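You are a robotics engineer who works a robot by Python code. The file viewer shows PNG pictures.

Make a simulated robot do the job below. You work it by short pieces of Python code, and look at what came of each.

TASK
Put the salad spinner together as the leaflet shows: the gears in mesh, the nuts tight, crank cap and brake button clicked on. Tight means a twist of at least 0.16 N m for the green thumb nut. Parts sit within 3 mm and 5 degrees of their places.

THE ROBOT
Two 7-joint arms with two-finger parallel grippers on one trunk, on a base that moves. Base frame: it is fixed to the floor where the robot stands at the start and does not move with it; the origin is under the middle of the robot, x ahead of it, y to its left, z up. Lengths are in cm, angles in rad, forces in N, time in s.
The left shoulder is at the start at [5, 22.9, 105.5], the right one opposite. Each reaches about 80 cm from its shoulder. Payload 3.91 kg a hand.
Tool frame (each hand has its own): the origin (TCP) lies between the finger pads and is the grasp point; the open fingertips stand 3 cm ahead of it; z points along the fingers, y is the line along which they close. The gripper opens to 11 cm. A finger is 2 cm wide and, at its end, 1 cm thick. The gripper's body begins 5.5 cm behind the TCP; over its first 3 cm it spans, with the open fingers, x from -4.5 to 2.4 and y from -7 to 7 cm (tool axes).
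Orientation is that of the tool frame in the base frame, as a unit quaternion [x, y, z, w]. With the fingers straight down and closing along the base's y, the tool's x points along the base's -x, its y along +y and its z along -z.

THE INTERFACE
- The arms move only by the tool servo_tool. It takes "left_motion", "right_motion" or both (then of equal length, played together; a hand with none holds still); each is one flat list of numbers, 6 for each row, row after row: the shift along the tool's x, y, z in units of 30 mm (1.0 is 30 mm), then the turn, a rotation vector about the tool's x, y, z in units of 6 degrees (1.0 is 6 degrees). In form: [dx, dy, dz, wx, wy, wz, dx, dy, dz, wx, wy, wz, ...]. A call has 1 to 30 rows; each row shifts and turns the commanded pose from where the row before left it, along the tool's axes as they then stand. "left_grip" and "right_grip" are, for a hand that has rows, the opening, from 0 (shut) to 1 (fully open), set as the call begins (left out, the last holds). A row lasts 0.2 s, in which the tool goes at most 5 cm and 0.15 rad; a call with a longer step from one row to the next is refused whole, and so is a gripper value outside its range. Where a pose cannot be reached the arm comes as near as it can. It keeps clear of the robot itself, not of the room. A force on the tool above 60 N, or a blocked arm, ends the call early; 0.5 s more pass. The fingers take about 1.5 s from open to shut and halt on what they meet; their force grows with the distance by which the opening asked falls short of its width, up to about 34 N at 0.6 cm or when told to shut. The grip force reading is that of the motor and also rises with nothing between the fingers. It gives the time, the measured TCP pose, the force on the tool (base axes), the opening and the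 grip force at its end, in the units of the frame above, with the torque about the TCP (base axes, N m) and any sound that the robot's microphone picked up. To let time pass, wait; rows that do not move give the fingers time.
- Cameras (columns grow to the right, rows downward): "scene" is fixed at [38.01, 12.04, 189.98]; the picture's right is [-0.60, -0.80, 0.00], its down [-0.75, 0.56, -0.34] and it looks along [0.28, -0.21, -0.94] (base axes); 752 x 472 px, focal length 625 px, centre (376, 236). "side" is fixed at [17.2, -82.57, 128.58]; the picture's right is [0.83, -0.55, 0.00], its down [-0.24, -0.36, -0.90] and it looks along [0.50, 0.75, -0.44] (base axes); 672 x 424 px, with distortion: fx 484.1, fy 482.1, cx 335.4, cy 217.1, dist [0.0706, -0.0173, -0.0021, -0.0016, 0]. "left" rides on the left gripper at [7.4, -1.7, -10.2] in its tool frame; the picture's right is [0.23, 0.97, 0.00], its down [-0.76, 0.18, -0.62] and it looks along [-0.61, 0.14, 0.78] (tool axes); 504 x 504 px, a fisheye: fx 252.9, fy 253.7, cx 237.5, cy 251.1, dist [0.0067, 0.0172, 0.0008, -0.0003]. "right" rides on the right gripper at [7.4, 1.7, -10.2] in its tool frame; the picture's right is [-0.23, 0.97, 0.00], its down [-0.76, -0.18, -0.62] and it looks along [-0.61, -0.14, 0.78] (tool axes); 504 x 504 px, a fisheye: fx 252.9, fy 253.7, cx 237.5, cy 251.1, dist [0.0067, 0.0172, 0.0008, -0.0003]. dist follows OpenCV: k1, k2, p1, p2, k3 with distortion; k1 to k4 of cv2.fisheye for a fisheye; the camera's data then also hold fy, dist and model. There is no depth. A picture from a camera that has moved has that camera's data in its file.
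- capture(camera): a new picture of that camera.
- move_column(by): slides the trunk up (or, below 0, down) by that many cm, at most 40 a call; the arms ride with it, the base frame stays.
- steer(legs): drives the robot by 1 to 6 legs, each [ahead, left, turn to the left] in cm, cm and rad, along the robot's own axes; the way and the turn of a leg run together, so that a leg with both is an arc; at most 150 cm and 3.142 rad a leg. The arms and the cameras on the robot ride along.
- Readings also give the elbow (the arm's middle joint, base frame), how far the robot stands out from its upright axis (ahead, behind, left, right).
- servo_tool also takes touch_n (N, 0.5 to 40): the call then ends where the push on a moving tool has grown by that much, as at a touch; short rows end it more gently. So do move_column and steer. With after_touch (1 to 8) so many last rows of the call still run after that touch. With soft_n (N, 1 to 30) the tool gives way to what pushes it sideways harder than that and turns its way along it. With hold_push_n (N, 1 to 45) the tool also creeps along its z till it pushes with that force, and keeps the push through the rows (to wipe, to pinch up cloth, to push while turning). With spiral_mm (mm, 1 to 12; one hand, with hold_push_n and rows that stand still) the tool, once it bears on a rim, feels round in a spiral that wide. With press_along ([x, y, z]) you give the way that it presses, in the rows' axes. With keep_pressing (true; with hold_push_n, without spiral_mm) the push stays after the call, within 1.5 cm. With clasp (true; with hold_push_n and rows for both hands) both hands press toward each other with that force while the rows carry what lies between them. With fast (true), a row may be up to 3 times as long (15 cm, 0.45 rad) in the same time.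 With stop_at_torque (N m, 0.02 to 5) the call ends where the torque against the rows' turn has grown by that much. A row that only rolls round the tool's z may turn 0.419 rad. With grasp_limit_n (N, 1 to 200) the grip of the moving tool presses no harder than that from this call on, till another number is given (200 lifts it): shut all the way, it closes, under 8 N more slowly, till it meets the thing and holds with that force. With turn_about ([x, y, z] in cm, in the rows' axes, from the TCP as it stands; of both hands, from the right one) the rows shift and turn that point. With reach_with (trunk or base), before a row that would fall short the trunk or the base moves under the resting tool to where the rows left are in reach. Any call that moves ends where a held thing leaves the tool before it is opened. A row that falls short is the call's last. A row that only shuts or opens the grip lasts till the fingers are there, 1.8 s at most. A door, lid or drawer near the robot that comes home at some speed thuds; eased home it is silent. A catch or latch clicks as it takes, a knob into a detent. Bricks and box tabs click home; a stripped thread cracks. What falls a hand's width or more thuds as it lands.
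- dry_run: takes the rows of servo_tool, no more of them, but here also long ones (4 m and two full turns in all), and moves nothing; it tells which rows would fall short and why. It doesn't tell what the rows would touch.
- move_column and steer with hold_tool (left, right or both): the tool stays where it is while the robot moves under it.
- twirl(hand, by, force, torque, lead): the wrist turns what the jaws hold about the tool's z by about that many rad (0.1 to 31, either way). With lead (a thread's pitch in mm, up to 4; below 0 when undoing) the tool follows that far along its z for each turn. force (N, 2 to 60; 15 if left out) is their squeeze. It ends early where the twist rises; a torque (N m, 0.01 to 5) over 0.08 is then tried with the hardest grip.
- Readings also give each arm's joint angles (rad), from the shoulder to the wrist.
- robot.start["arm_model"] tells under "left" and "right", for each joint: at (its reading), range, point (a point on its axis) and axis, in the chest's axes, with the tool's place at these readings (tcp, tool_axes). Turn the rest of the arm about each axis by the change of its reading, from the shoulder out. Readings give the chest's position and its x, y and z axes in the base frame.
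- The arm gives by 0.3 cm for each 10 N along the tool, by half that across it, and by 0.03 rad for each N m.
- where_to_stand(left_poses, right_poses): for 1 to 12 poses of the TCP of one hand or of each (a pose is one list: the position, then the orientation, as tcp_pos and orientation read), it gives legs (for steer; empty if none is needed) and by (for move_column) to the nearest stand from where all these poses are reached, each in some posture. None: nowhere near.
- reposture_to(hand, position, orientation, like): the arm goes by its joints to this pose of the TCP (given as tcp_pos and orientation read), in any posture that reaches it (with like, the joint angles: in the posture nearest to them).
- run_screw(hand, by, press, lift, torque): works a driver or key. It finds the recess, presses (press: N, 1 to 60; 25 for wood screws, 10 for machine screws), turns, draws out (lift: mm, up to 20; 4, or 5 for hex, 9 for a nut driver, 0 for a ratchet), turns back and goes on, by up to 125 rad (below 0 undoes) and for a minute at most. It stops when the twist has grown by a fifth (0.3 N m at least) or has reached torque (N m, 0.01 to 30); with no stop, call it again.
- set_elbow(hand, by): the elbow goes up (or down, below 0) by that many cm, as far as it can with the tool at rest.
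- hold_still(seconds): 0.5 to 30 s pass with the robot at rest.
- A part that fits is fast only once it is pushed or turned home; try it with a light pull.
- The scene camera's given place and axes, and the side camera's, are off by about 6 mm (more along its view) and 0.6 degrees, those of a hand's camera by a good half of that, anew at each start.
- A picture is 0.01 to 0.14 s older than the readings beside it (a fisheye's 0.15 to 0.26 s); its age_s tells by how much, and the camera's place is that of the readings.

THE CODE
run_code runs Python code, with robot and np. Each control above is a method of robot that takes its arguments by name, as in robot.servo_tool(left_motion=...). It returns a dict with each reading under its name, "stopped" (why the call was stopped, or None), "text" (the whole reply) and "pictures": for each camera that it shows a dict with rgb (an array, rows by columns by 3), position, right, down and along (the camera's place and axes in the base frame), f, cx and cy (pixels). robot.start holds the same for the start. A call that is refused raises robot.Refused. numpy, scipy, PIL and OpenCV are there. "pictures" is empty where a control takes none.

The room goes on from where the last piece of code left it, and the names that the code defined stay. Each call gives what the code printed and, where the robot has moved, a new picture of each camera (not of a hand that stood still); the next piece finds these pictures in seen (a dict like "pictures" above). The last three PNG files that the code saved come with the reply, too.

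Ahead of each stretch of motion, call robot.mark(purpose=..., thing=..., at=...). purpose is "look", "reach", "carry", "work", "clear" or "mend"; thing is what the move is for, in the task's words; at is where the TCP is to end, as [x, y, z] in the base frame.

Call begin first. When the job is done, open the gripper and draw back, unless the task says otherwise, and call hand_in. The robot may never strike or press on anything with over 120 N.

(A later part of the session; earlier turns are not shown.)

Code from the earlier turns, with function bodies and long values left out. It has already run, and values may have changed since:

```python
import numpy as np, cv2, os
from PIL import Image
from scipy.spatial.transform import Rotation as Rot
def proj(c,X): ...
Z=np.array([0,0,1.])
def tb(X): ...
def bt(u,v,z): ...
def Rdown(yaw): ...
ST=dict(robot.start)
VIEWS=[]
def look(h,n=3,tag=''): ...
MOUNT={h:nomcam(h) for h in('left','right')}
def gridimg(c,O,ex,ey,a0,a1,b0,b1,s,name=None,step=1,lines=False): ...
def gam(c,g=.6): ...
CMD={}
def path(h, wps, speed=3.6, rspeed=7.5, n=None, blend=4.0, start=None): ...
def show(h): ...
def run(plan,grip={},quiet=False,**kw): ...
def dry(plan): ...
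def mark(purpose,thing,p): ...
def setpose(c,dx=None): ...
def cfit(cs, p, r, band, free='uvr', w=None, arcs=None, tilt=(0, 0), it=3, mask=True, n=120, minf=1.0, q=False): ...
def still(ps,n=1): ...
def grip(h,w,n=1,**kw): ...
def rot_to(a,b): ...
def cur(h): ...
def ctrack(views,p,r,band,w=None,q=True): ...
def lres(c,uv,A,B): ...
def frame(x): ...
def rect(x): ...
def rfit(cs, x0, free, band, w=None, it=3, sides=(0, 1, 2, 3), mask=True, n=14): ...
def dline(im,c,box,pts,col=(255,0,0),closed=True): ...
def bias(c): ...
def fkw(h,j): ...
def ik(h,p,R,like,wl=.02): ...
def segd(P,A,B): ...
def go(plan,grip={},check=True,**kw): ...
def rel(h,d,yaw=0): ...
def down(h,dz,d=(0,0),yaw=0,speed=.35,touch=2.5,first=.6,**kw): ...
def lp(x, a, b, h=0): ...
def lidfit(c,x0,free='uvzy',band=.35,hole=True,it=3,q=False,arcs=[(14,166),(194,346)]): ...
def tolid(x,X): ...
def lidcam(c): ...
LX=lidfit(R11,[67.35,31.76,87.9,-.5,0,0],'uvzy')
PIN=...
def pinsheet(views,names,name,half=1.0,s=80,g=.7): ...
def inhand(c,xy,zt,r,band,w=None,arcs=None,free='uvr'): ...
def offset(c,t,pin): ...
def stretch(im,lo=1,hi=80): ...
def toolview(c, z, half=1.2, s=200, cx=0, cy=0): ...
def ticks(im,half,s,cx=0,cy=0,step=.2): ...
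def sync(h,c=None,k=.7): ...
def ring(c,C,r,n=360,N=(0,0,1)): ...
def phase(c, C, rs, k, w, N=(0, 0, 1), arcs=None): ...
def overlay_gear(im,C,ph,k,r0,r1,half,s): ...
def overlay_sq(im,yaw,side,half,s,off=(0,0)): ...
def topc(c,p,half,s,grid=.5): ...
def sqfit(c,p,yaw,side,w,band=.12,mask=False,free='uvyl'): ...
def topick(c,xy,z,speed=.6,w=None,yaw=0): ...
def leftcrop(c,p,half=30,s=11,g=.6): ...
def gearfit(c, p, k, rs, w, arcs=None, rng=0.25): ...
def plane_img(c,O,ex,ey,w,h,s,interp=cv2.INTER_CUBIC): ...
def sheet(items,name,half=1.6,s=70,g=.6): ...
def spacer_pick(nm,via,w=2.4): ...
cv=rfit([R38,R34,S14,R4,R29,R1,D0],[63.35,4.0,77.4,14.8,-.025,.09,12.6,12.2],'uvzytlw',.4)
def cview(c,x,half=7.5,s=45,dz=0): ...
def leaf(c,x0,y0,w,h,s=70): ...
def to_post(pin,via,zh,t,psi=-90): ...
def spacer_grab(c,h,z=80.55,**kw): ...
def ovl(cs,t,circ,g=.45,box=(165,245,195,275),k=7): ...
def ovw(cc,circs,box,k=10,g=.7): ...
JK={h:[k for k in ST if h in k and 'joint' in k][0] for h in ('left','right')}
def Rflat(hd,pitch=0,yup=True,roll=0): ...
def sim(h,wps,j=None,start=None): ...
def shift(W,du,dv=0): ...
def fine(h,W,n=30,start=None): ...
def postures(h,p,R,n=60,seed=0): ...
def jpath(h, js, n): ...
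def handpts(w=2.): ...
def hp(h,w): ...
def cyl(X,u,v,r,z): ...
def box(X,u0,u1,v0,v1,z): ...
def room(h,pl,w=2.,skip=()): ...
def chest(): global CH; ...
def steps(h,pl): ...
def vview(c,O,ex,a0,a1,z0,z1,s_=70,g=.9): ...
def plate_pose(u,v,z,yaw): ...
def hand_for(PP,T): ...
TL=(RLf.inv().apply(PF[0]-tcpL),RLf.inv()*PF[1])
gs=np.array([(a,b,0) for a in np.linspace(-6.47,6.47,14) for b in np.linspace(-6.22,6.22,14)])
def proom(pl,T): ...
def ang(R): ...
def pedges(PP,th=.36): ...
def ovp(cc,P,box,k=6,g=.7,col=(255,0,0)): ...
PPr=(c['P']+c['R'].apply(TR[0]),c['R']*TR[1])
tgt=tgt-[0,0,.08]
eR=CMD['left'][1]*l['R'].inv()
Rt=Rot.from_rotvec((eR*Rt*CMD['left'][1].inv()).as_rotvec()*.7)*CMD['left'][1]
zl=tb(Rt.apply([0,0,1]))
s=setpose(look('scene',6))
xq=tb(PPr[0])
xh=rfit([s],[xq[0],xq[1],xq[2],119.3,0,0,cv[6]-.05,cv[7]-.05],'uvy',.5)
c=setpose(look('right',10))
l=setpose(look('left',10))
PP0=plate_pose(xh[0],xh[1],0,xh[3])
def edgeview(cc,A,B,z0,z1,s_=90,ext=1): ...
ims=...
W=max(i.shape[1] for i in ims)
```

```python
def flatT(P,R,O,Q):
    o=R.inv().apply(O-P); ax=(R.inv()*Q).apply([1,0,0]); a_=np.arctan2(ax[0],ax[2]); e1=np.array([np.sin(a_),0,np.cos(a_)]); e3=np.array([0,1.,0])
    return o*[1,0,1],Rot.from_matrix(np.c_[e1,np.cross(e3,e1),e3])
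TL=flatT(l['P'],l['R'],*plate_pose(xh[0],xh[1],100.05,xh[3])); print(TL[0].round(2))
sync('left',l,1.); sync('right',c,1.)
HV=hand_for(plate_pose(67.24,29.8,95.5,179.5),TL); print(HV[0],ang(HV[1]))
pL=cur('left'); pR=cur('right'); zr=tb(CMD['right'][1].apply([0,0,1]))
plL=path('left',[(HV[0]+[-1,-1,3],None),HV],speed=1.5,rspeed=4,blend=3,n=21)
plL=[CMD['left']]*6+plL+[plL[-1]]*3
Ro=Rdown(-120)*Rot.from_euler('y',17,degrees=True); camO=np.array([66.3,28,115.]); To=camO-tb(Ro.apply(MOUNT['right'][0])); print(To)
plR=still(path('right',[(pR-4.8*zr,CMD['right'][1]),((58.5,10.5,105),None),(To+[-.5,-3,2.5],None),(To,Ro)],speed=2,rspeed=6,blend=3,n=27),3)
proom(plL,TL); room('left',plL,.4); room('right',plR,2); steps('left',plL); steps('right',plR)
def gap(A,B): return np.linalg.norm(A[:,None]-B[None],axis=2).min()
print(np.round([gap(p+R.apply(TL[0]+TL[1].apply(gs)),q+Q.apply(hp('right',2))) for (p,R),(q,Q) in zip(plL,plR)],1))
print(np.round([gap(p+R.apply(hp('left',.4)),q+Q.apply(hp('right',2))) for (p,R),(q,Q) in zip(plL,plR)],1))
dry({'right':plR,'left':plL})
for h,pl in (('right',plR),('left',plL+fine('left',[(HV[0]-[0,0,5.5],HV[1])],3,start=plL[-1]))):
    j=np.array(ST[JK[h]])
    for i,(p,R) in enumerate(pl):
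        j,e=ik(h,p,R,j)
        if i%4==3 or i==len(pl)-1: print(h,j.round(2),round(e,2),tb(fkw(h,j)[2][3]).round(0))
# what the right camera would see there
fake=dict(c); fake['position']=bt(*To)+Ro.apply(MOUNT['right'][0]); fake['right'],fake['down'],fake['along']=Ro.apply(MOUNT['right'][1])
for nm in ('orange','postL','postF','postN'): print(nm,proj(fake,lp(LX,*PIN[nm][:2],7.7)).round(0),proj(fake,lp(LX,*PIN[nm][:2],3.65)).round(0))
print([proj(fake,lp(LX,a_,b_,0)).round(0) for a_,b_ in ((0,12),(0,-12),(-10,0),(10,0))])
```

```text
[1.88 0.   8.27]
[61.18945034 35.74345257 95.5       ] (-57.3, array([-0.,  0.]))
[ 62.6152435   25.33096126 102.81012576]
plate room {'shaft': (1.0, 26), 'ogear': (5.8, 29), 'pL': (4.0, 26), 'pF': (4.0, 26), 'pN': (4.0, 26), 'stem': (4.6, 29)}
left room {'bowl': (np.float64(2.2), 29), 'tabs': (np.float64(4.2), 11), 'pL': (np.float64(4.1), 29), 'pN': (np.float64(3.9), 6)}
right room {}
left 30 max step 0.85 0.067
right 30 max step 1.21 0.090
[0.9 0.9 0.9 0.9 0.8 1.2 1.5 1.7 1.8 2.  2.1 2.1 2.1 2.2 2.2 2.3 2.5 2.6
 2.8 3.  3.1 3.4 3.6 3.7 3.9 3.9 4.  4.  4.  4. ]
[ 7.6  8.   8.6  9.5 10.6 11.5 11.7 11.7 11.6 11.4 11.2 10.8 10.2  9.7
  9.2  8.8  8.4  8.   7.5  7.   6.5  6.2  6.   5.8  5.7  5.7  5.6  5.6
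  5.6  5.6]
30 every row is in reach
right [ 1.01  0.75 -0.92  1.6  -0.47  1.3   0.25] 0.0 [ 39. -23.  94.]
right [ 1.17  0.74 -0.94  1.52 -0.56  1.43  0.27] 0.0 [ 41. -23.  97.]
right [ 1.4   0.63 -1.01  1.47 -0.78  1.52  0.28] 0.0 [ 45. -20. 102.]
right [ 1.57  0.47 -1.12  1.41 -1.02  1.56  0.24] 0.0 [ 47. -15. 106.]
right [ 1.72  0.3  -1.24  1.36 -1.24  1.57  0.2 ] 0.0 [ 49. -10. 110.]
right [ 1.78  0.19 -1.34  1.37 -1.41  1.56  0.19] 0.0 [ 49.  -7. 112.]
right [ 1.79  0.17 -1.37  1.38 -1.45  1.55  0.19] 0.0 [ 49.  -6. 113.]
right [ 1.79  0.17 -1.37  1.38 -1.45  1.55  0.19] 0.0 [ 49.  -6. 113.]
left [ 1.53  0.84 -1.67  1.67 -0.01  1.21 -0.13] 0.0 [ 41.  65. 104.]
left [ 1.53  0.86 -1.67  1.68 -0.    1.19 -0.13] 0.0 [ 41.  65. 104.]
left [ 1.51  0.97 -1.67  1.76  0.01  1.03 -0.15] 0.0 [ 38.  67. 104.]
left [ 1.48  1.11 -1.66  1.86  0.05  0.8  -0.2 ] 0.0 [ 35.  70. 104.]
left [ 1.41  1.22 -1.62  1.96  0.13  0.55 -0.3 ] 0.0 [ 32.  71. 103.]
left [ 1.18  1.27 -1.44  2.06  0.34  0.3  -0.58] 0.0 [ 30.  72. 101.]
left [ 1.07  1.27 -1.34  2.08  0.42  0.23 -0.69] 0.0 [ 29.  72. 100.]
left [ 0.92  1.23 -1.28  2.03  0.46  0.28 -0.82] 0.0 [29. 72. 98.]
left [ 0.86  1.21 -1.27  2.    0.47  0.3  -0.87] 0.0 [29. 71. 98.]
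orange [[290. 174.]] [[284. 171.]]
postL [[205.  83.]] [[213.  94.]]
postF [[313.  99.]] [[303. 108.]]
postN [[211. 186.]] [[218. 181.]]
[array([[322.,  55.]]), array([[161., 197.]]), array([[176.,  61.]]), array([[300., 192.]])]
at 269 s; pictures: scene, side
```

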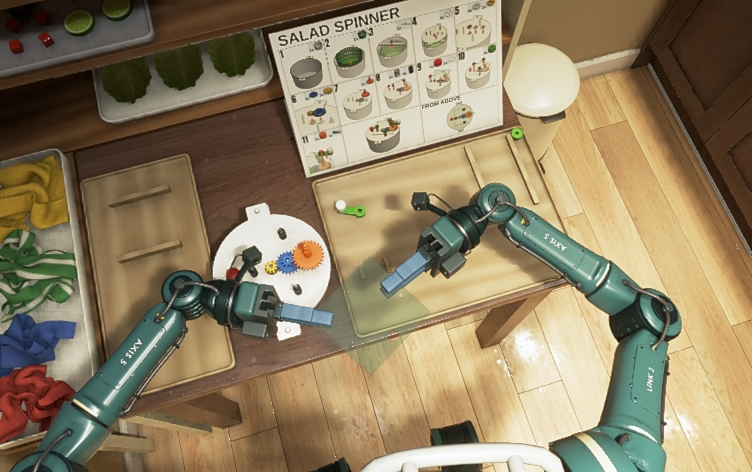

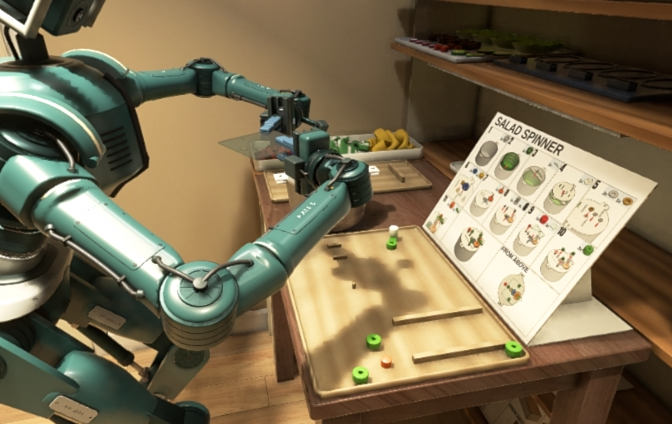

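```python
plL=path('left',[(HV[0]+[-1,-1,3],None),HV],speed=1.5,rspeed=4,blend=3,n=19)
plL=[CMD['left']]*8+plL+[plL[-1]]*3
camO=np.array([66.3,28.2,113.8]); To=camO-tb(Ro.apply(MOUNT['right'][0]))
plR=still(path('right',[(pR-5.5*zr,CMD['right'][1]),((58.8,9.5,105.5),None),(To+[-.5,-3.5,3.2],None),(To,Ro)],speed=2,rspeed=6,blend=3,n=27),3)
g1=np.round([gap(p+R.apply(TL[0]+TL[1].apply(gs)),q+Q.apply(hp('right',2))) for (p,R),(q,Q) in zip(plL,plR)],1); print(g1); assert g1[8:].min()>1.9
mark('carry','clear cover',tuple(HV[0]))
r=go({'right':plR,'left':plL})
c=setpose(look('right',10)); l=setpose(look('left',8))
PPl=(l['P']+l['R'].apply(TL[0]),l['R']*TL[1]); print(tb(PPl[0]))
Image.fromarray(ovp(c,pedges(PPl),(30,260,140,380),5,1.)).save('a.png')
```

```text
[0.9 0.9 0.9 0.9 0.9 1.6 2.2 2.6 2.7 2.9 2.9 2.7 2.3 2.2 2.1 2.1 2.2 2.2
 2.2 2.1 2.1 2.1 2.3 2.5 2.6 2.7 2.8 2.8 2.8 2.8]
right cmd [ 62.62  25.53 101.61] -120.0 [ 8.76 15.17] | meas [ 62.76  25.39 101.79] -120.29 [ 9.07 15.86] | fk [ 62.7   25.48 101.78] -120.22 [ 9.03 15.89] | F [-0.2  0.5 -0.2] T [-0.03 -0.02 -0.02] w 2.02 gf 0.1 j [1.754, 0.18, -1.363, 1.407, -1.489, 1.532, 0.209]
left cmd [61.19 35.74 95.5 ] -57.3 [-0.  0.] | meas [61.35 35.78 95.58] -57.14 [-0.38 -0.21] | fk [61.27 35.75 95.69] -57.26 [-0.46 -0.15] | F [ 0.4 -0.6 -0.4] T [-0.01  0.05  0.  ] w 0.37 gf 34.0 j [1.037, 1.258, -1.316, 2.072, 0.435, 0.237, -0.709]
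t 275.8 stopped None chest [ 13.99  20.32 105.78]
   > left_mean force: [0.07, -0.11, -0.17]
   > right_mean force: [-0.06, 0.1, 0.07]
   > left joints allow a turn about the tool's z of: [3.84, -4.363]
   > right joints allow a turn about the tool's z of: [2.793, -3.142]
[67.37996333 29.8190735  95.64637966]
at 276 s; pictures: scene, right, left, side, a.png
```

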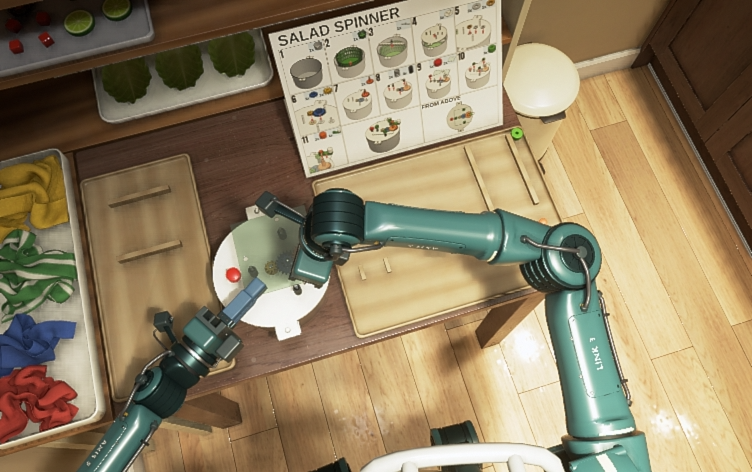

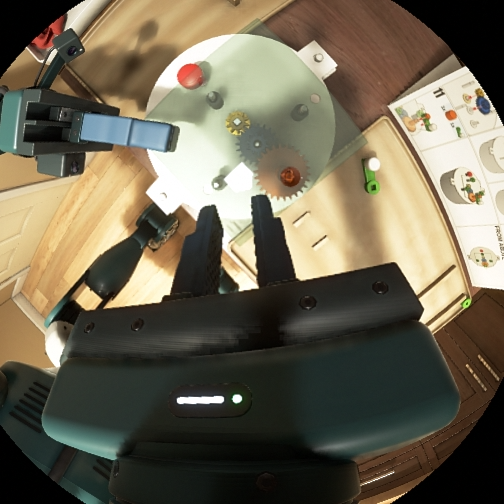

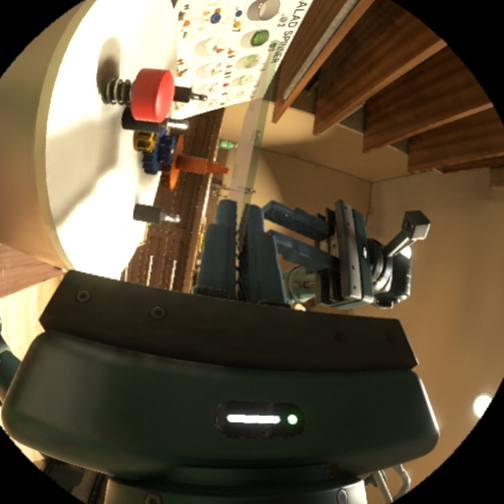

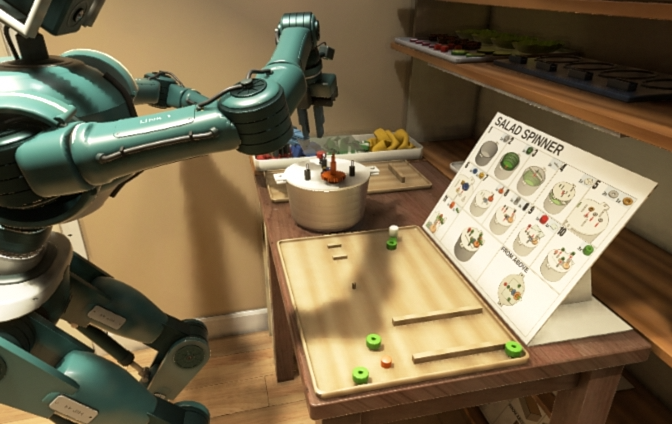

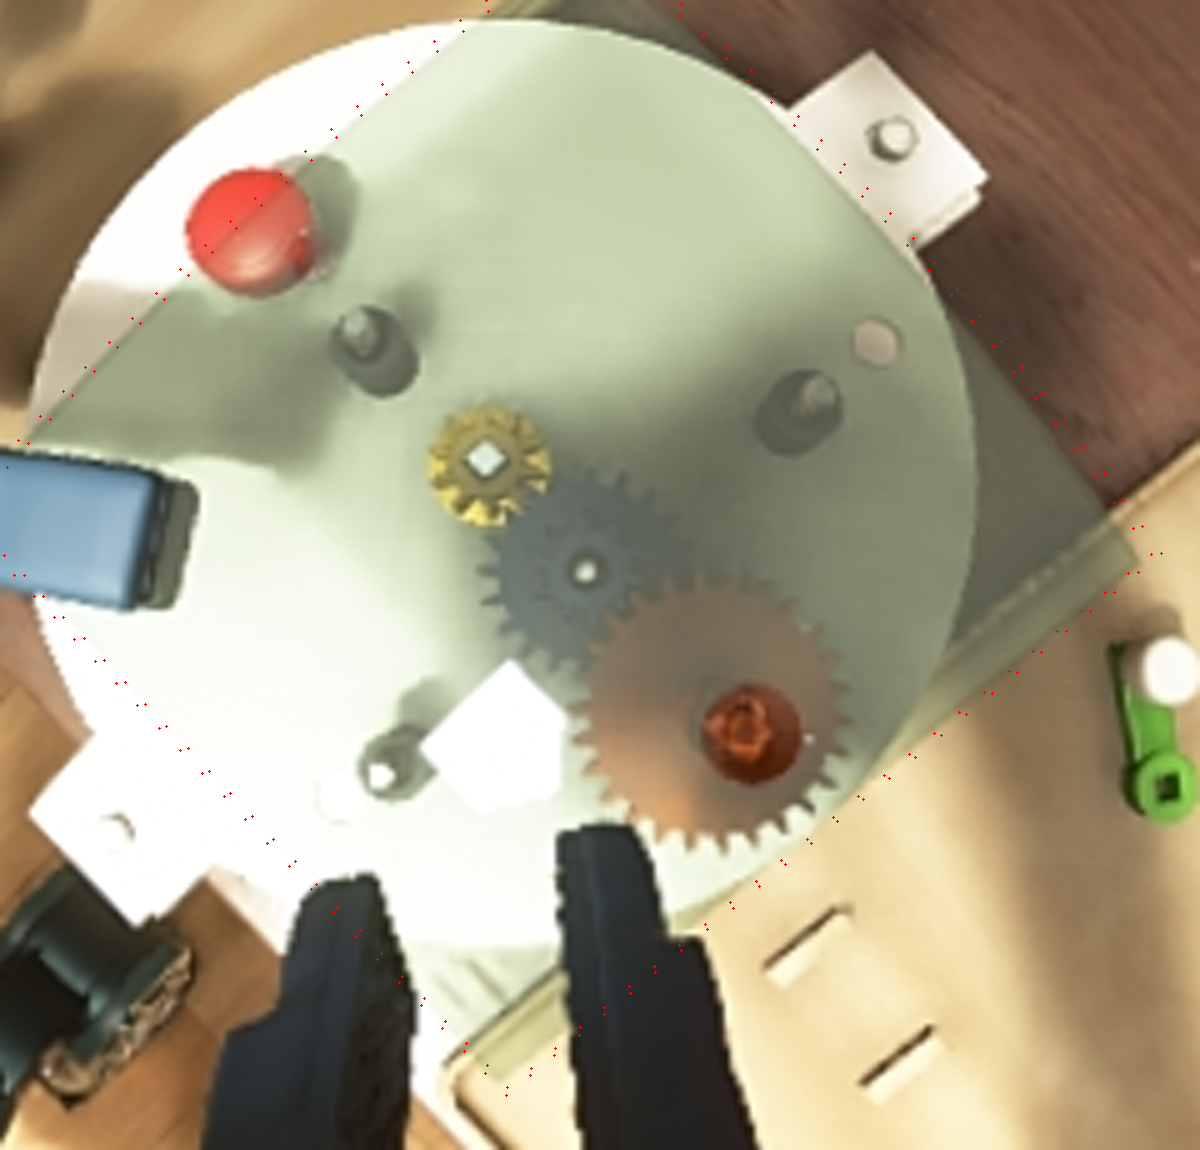

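```python
HO={'orange':(0,4.62,.75),'postF':(-5.2,1.32,.38),'postN':(5.2,1.32,.38),'postL':(0,-4.98,.38)}   # plate frame: t, -s, radius
def holes(c,PP,band=.22,names=HO):
    out={}; ims=[]; n_=tb(PP[1].apply([0,0,1]))
    for k in names:
        t_,s_,r_=HO[k]; P=tb(PP[0]+PP[1].apply([t_,s_,0]))
        try: x=cfit([c],P,r_,band,'uvr',tilt=n_[:2]/n_[2],mask=False,q=True,n=48,minf=.3,it=4)
        except Exception as e: x=np.r_[P,0,0,0]
        out[k]=x; im=topc(c,P,1.3,130).astype(float); lo,hi=np.percentile(im,(1,99.5)); im=np.clip((im-lo)/(hi-lo)*255,0,255).astype(np.uint8).copy()
        cv2.circle(im,(int(169-(x[1]-P[1])*130),int(169-(x[0]-P[0])*130)),max(1,int(x[3]*130)),(255,0,0),1)
        if 'lid' in c:
            Q=tb(lp(c['lid'],*PIN[k][:2])); cv2.drawMarker(im,(int(169-(Q[1]-P[1])*130),int(169-(Q[0]-P[0])*130)),(0,0,255),cv2.MARKER_CROSS,14); print(k,x[:4].round(2),'pin - hole',(Q-x[:3])[:2].round(3))
        ims.append(im)
    return out,np.hstack(ims)
lidfit(c,LX,hole=False); lidfit(l,LX,free='uv',hole=False) if False else None
Hh,im=holes(c,(PPl[0]-bt(.2,0,0),PPl[1]))
ims=[]
for k in ('orange','postF','postN','postL'):
    h_=6.7 if k=='orange' else 3.65; P=tb(lp(c['lid'],*PIN[k][:2],h_)); a=topc(gam(c,.8),P,1.3,130); cv2.circle(a,(169,169),39,(0,0,255),1); ims.append(a)
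Image.fromarray(np.vstack([im,np.hstack(ims)])).save('a.png')
Image.fromarray(np.clip(gam(l,.9)['rgb'][30:260,90:300],0,255).astype(np.uint8)).rotate(102,Image.BICUBIC,expand=True).resize((1300,1200),Image.BICUBIC).save('b.png')
```

```text
lid right [67.211 31.852 87.728] yaw -0.44 tilt [0. 0.] med 0.14 119 0 [8, 8, 8, 8]
orange [67.2  25.34 95.68  0.73] pin - hole [-0.038 -0.092]
postF [72.37 28.47 95.66  0.31] pin - hole [0.012 0.041]
postN [62.2  28.64 95.65  0.37] pin - hole [-0.215 -0.051]
postL [67.38 34.75 95.61  0.42] pin - hole [-0.144  0.105]
at 276 s; pictures: a.png, b.png
```

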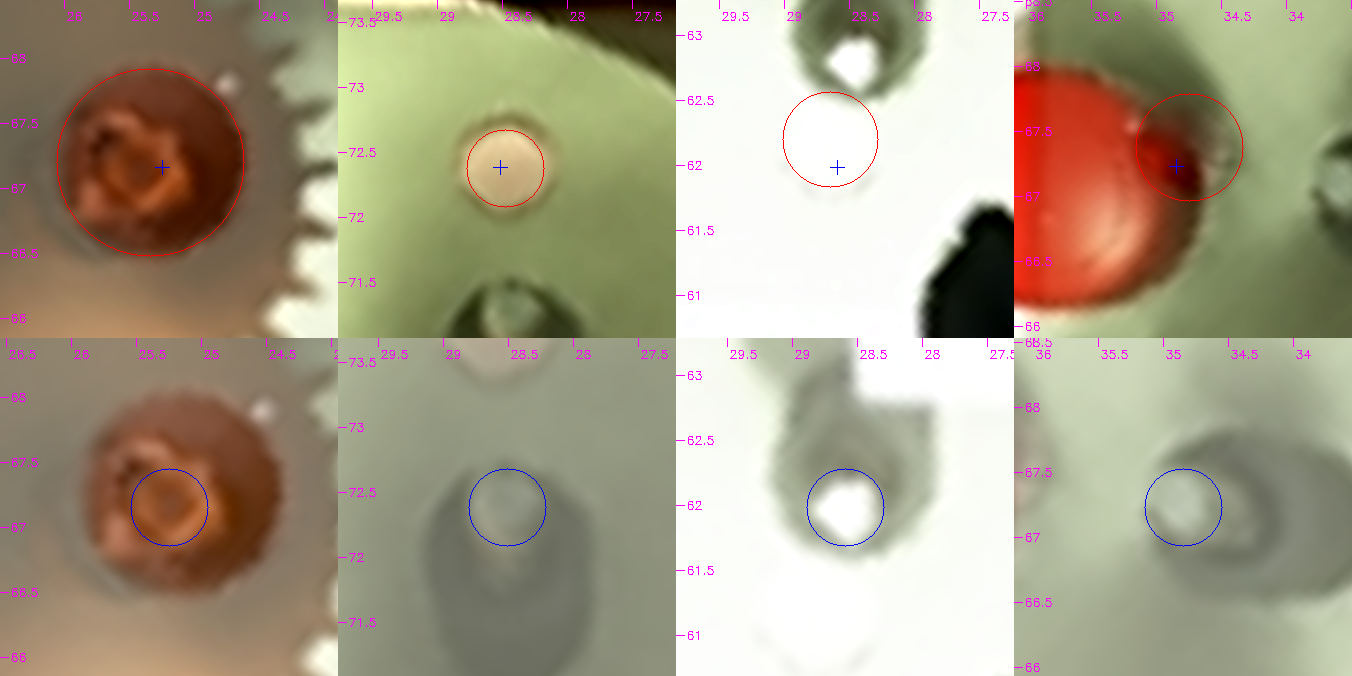

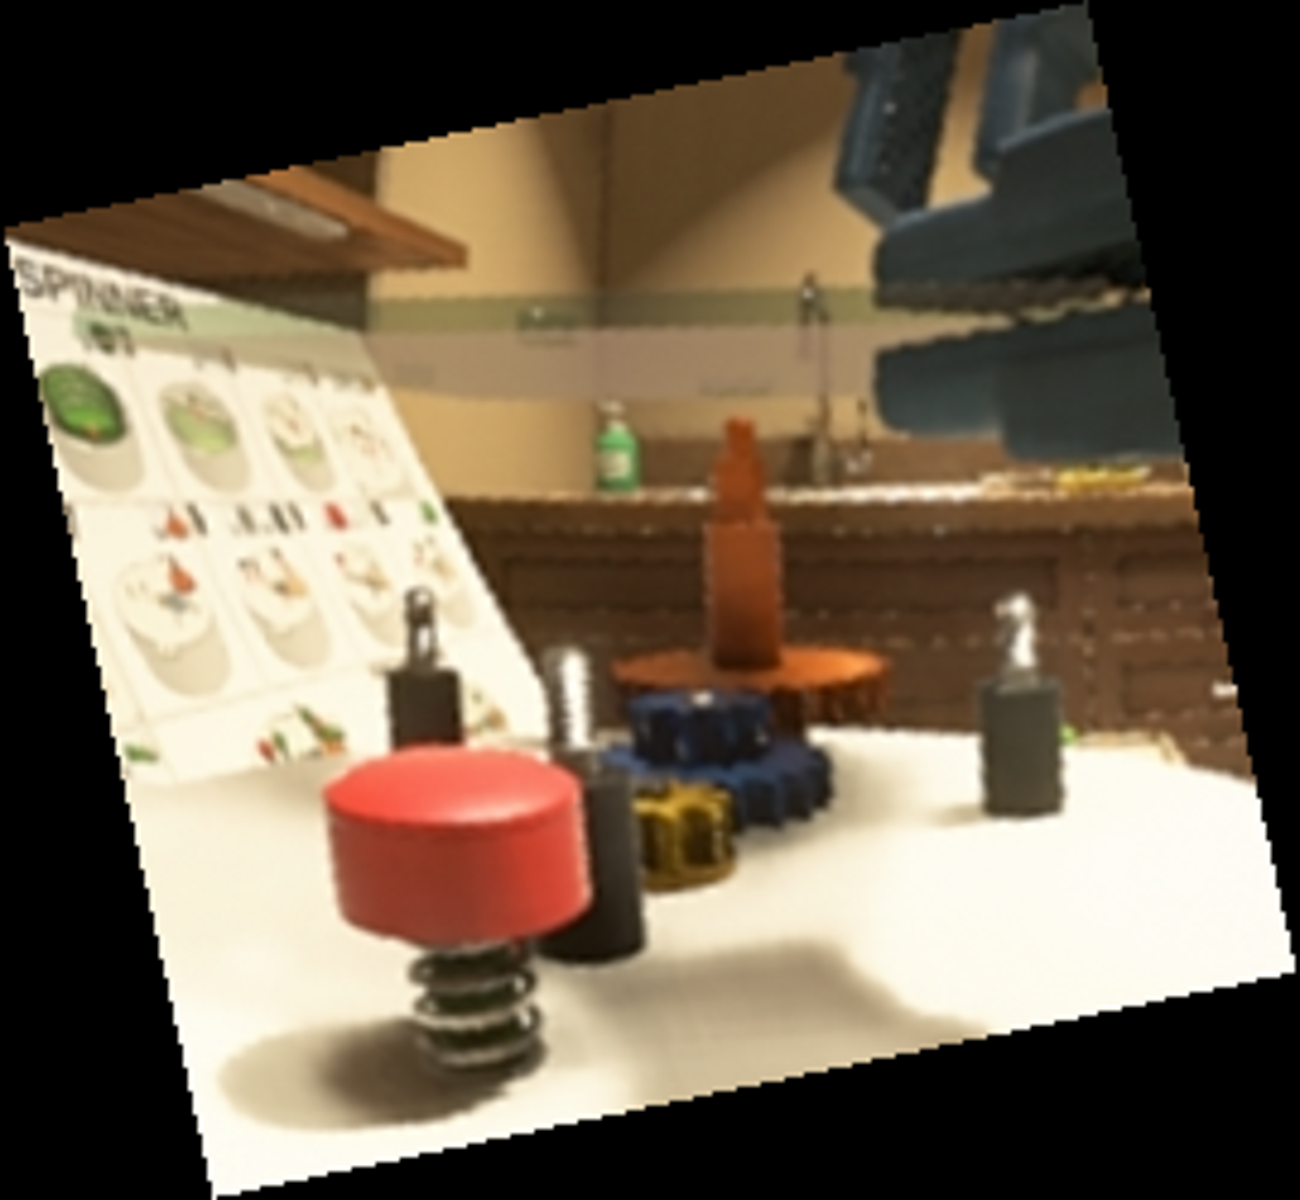

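```python
def pmove(dp,yaw=0,lev=None):
    p,R=CMD['left']; O=p+R.apply(TL[0]); dR=Rot.from_euler('z',yaw,degrees=True)*(lev if lev is not None else Rot.identity())
    R2=dR*R; return tb(O+bt(*dp)-R2.apply(TL[0])),R2
lev=rot_to(PPl[1].apply([0,0,1]),Z); print(np.degrees(lev.magnitude()))
lev=Rot.from_rotvec(lev.as_rotvec()*.8)
mark('carry','clear cover',(61.2,35.7,90.1))
A1=pmove((-.03,-.05,-.7),.15,lev); A2=pmove((-.03,-.05,-3.65),.15,lev)
r=run({'left':still(path('left',[A1,A2],speed=.4,rspeed=1,blend=.3),2)},touch_n=2.5)
c=setpose(look('right',10)); l=setpose(look('left',8)); lidfit(c,LX,hole=False)
PPl=(l['P']+l['R'].apply(TL[0]),l['R']*TL[1]); print(tb(PPl[0]))
Hh,im=holes(c,(PPl[0]-bt(.2,0,0),PPl[1]))
Image.fromarray(im).save('a.png')
def lview(l): return Image.fromarray(np.clip(gam(l,.9)['rgb'][30:260,120:300],0,255).astype(np.uint8)).resize((1080,1380),Image.BICUBIC).rotate(102,Image.BICUBIC,expand=True)
lview(l).save('b.png')
```

```text
0.4317513951713987
left cmd [61.14 35.68 91.89] -57.15 [0.31 0.15] | meas [61.25 35.72 91.91] -57.15 [0.06 0.17] | fk [61.27 35.69 92.  ] -57.22 [0.08 0.18] | F [ 0.  -0.3  0.8] T [0.03 0.02 0.02] w 0.37 gf 34.0 j [0.927, 1.223, -1.3, 2.025, 0.492, 0.276, -0.857]
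t 279.0 stopped None chest [ 14.03  20.33 105.89]
   > left_mean force: [0.17, -0.04, -0.23]
   > right_mean force: [0.25, 0.05, 0.02]
   > left joints allow a turn about the tool's z of: [3.665, -4.363]
lid right [67.259 31.819 87.722] yaw -0.46 tilt [0. 0.] med 0.12 120 0 [8, 8, 8, 8]
[67.36183206 29.73233058 91.92536953]
orange [67.22 25.19 91.92  0.75] pin - hole [-0.019  0.033]
postF [72.38 28.46 91.93  0.24] pin - hole [0.056 0.015]
postN [62.01 28.48 91.91  0.3 ] pin - hole [0.025 0.08 ]
postL [67.3  34.73 91.94  0.24] pin - hole [-0.016  0.093]
at 279 s; pictures: scene, left, side, a.png, b.png
```

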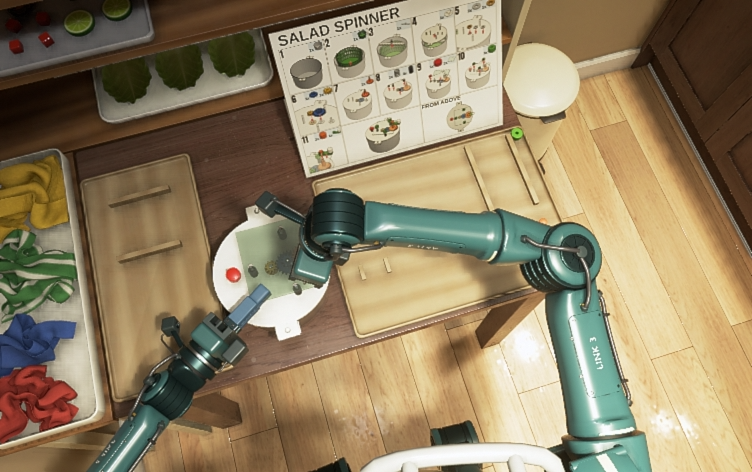

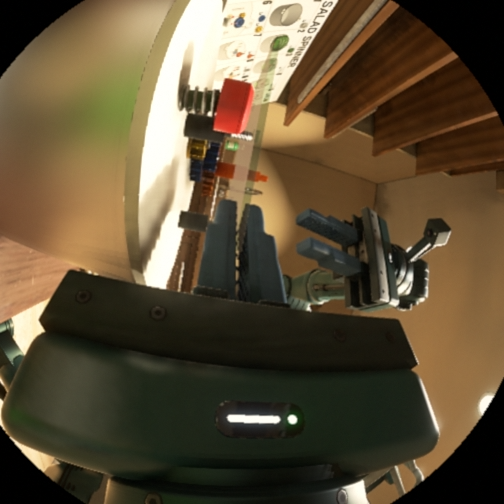

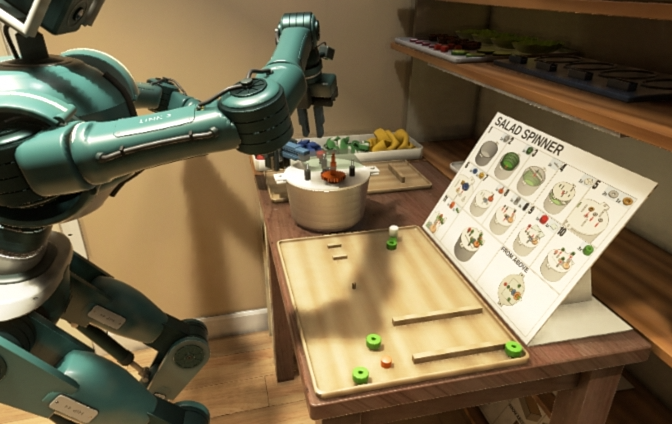

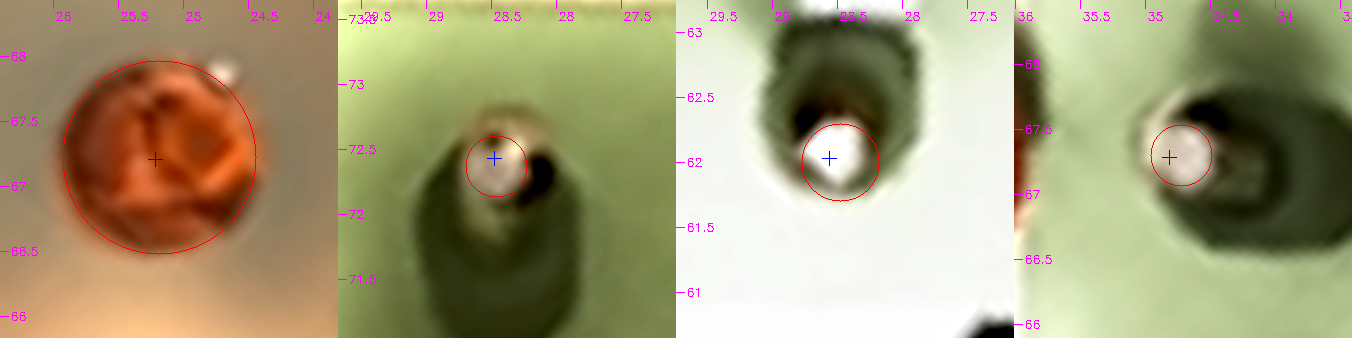

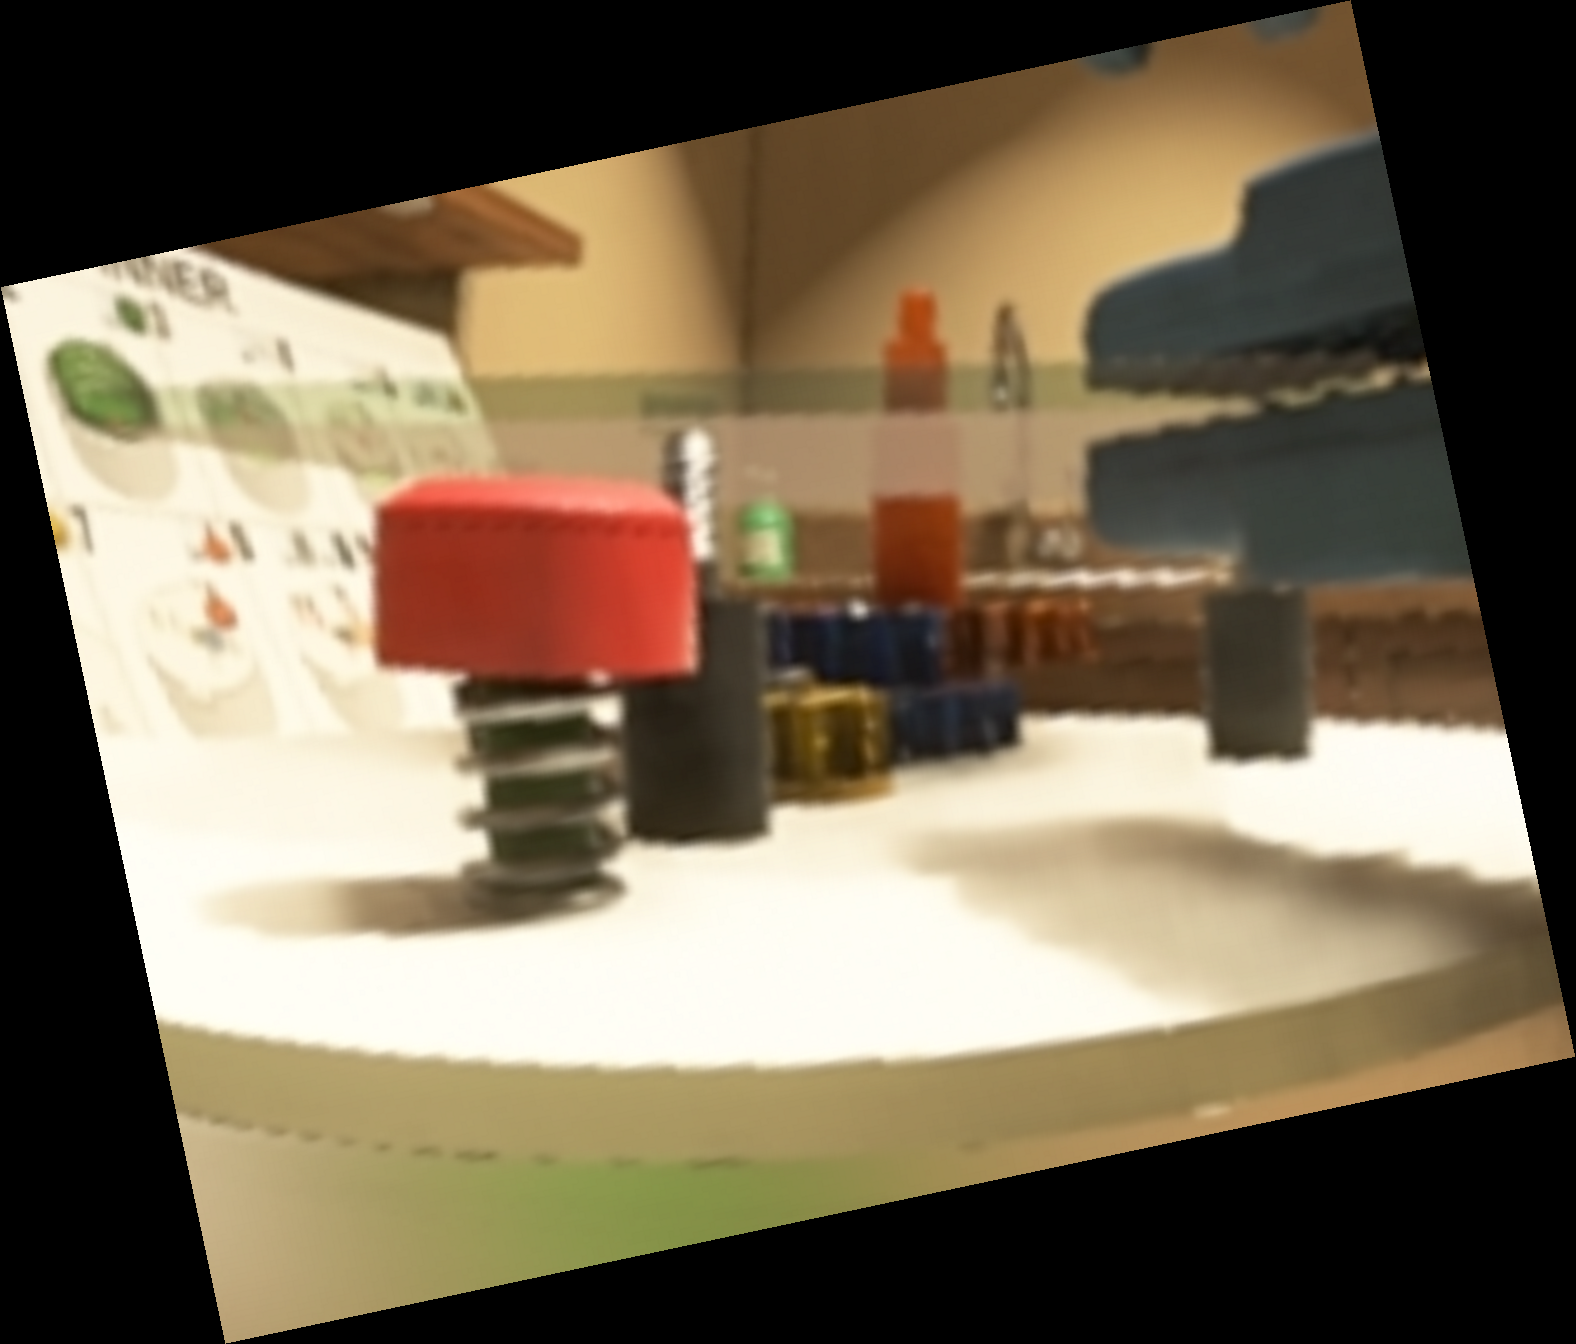

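```python
A1=pmove((-.07,.045,-.12),.4); A2=pmove((-.07,.045,-2.1),.4)
r=run({'left':path('left',[A1,A2],speed=.2,rspeed=.3,blend=.1)},touch_n=3)
c=setpose(look('right',10)); l=setpose(look('left',8)); lidfit(c,LX,hole=False)
PPl=(l['P']+l['R'].apply(TL[0]),l['R']*TL[1]); print(tb(PPl[0]))
Hh,im=holes(c,(PPl[0]-bt(.15,0,0),PPl[1]))
Image.fromarray(im).save('a.png'); lview(l).save('b.png')
```

```text
left cmd [61.04 35.59 90.41] -56.82 [-0.42  0.11] | meas [61.04 35.59 90.41] -56.82 [-0.42  0.11] | fk [61.17 35.68 90.48] -56.74 [-0.3   0.06] | F [0.3 0.2 0.7] T [ 0.02 -0.    0.01] w 0.37 gf 34.2 j [0.845, 1.204, -1.255, 2.007, 0.517, 0.29, -0.923]
t 282.2 stopped stopped in row 13 (left hand): the force on the tool changed by as much as was asked; the commanded pose now lies on the row's line, as far along as the tool got chest [ 14.03  20.33 105.89]
   > left joints allow a turn about the tool's z of: [3.491, -4.538]
   > stopped in row 13 (left hand): the force on the tool changed by as much as was asked; the commanded pose now lies on the row's line, as far along as the tool got
lid right [67.249 31.811 87.723] yaw -0.46 tilt [0. 0.] med 0.13 117 0 [8, 8, 8, 8]
[67.22013898 29.74398833 90.47867384]
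orange [67.18 25.22 90.5   0.75] pin - hole [ 0.017 -0.013]
postF [72.6  28.37 90.51  0.41] pin - hole [-0.177  0.097]
postN [61.73 28.47 90.46  0.32] pin - hole [0.291 0.083]
postL [67.1  34.83 90.46  0.51] pin - hole [ 0.171 -0.023]
at 282 s; pictures: scene, left, side, a.png, b.png
```

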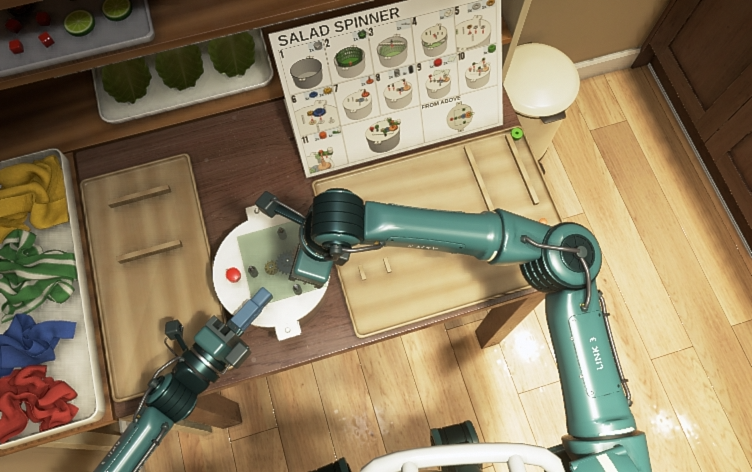

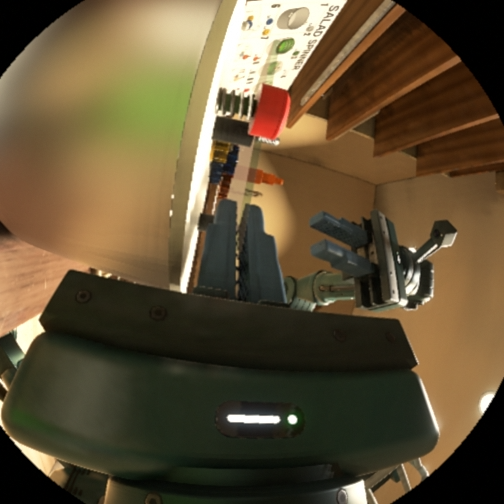

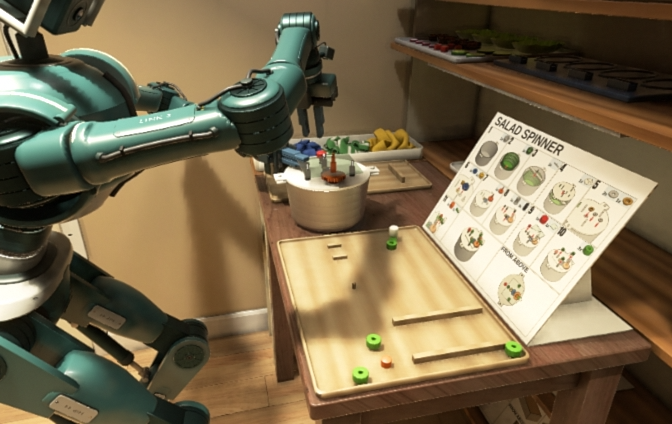

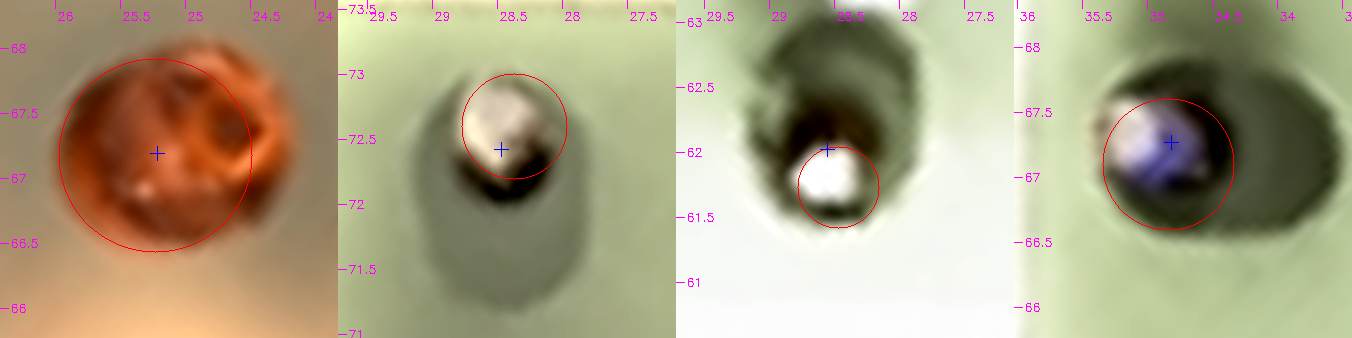

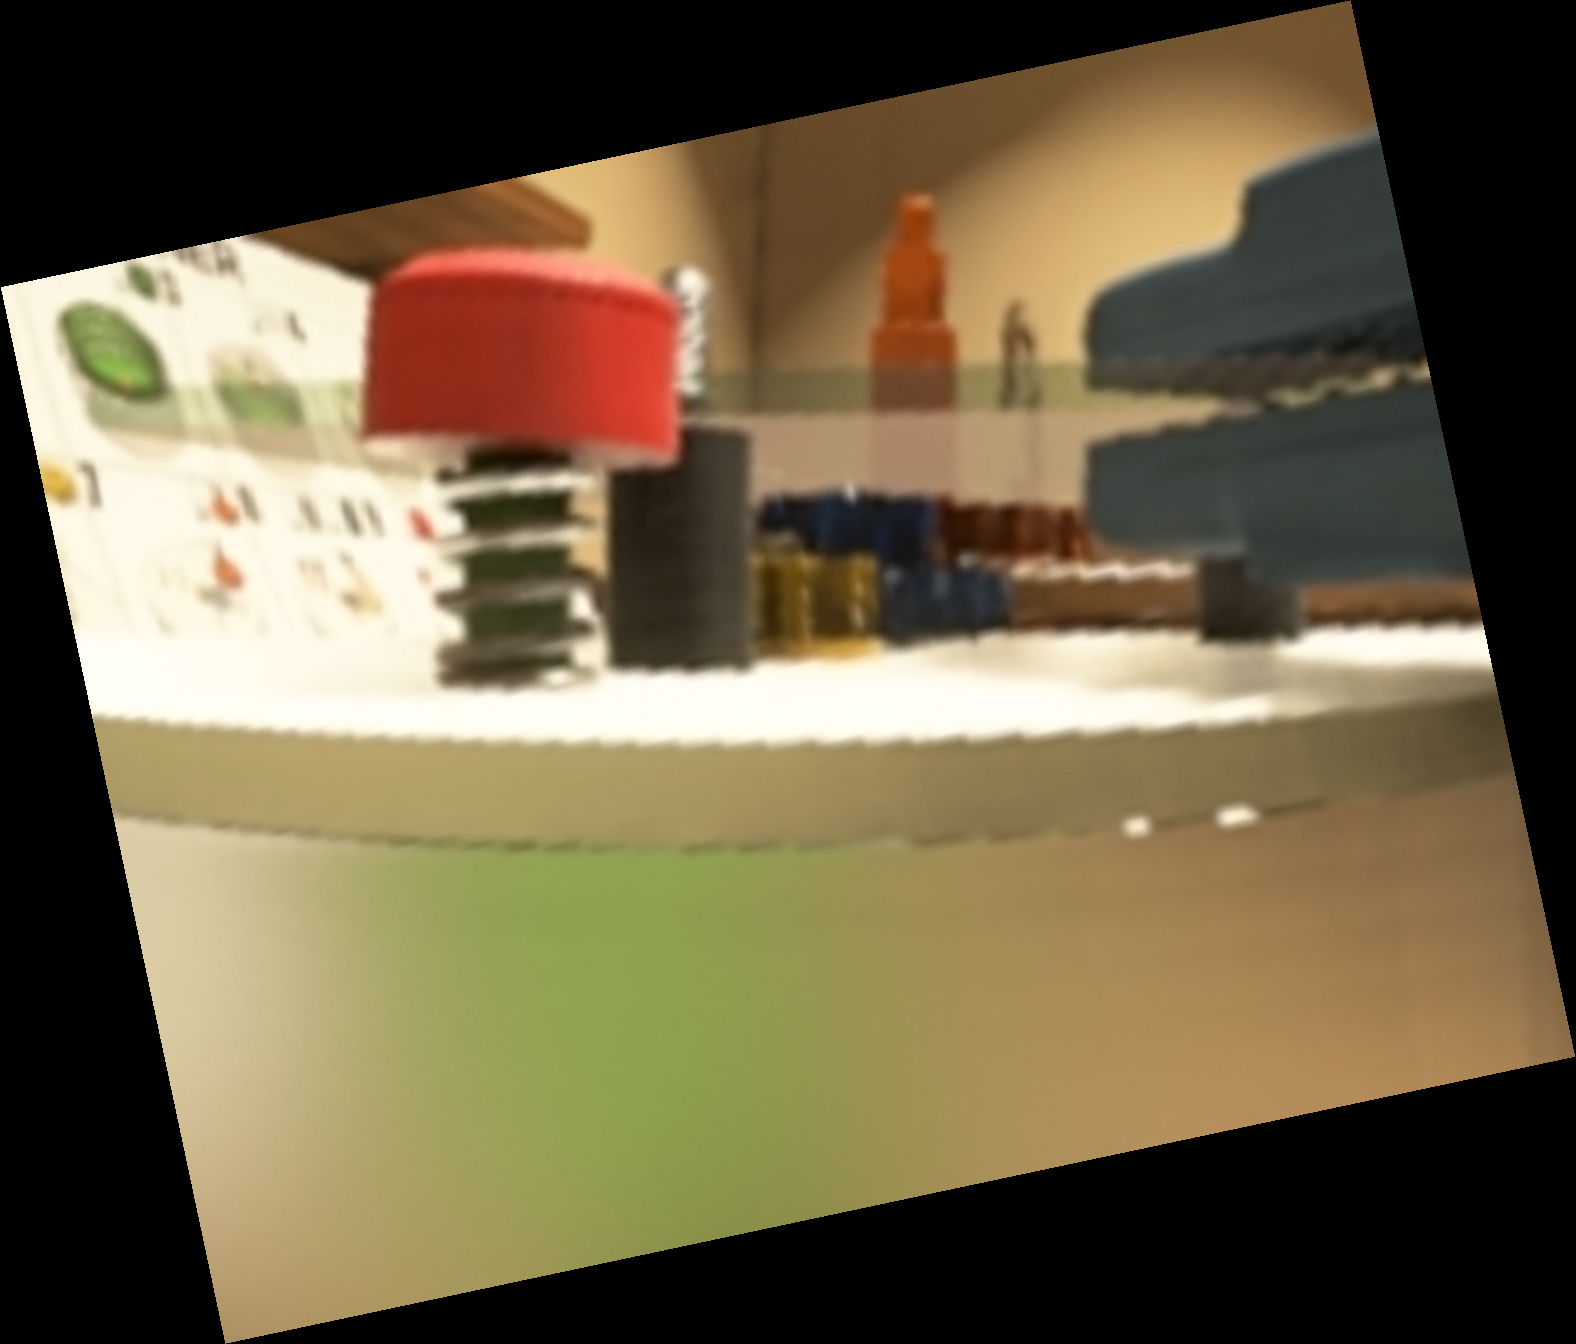

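```python
mark('clear','clear cover',tuple(cur('left')))
r=grip('left',1.15)
l=setpose(look('left',16)); c=setpose(look('right',8)); lidfit(c,LX,hole=False)
def sideview(l,P,half,z0,z1,s_=200,g=.9,step=.5):
    dv=np.array(P[:2])-tb(l['position'])[:2]; dv/=np.linalg.norm(dv)
    return gridimg(gam(l,g),bt(P[0],P[1],0),bt(dv[1],-dv[0],0),-Z,-half,half,-z1,-z0,s_,None,step)
Image.fromarray(np.hstack([sideview(l,(67.3,34.8),1.6,87.3,92.3),sideview(VIEWS[-6] if VIEWS[-6]['hand']=='left' else l,(67.3,34.8),1.6,87.3,92.3)])).save('a.png')
print([ (v['hand'],tb(v['position']).round(1)) for v in VIEWS[-9:]])
lview(l).save('b.png')
```

```text
left cmd [61.04 35.59 90.41] -56.82 [-0.42  0.11] | meas [61.04 35.59 90.44] -56.73 [ 0.17 -0.06] | fk [61.14 35.69 90.5 ] -56.74 [ 0.15 -0.15] | F [-0.9  0.  -0.3] T [ 0.01  0.   -0.02] w 1.14 gf 0.1 j [0.857, 1.208, -1.265, 2.011, 0.511, 0.283, -0.909]
t 282.7 stopped None chest [ 14.03  20.33 105.89]
   > left_mean force: [-0.2, -0.14, 0.44]
   > right_mean force: [0.03, 0.06, 0.04]
   > left joints allow a turn about the tool's z of: [3.491, -4.538]
lid right [67.249 31.823 87.735] yaw -0.49 tilt [0. 0.] med 0.12 115 0 [8, 8, 7, 8]
[('left', array([65.2, 32.5, 98.6])), ('right', array([ 66.3,  28. , 114. ])), ('left', array([62.2, 48.2, 93.9])), ('right', array([ 66.4,  28. , 114. ])), ('left', array([62.2, 48.1, 90.3])), ('right', array([ 66.4,  28. , 114. ])), ('left', array([61.9, 48.1, 88.7])), ('left', array([61.9, 48.1, 88.8])), ('right', array([ 66.4,  28. , 114. ]))]
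at 283 s; pictures: scene, left, side, a.png, b.png
```

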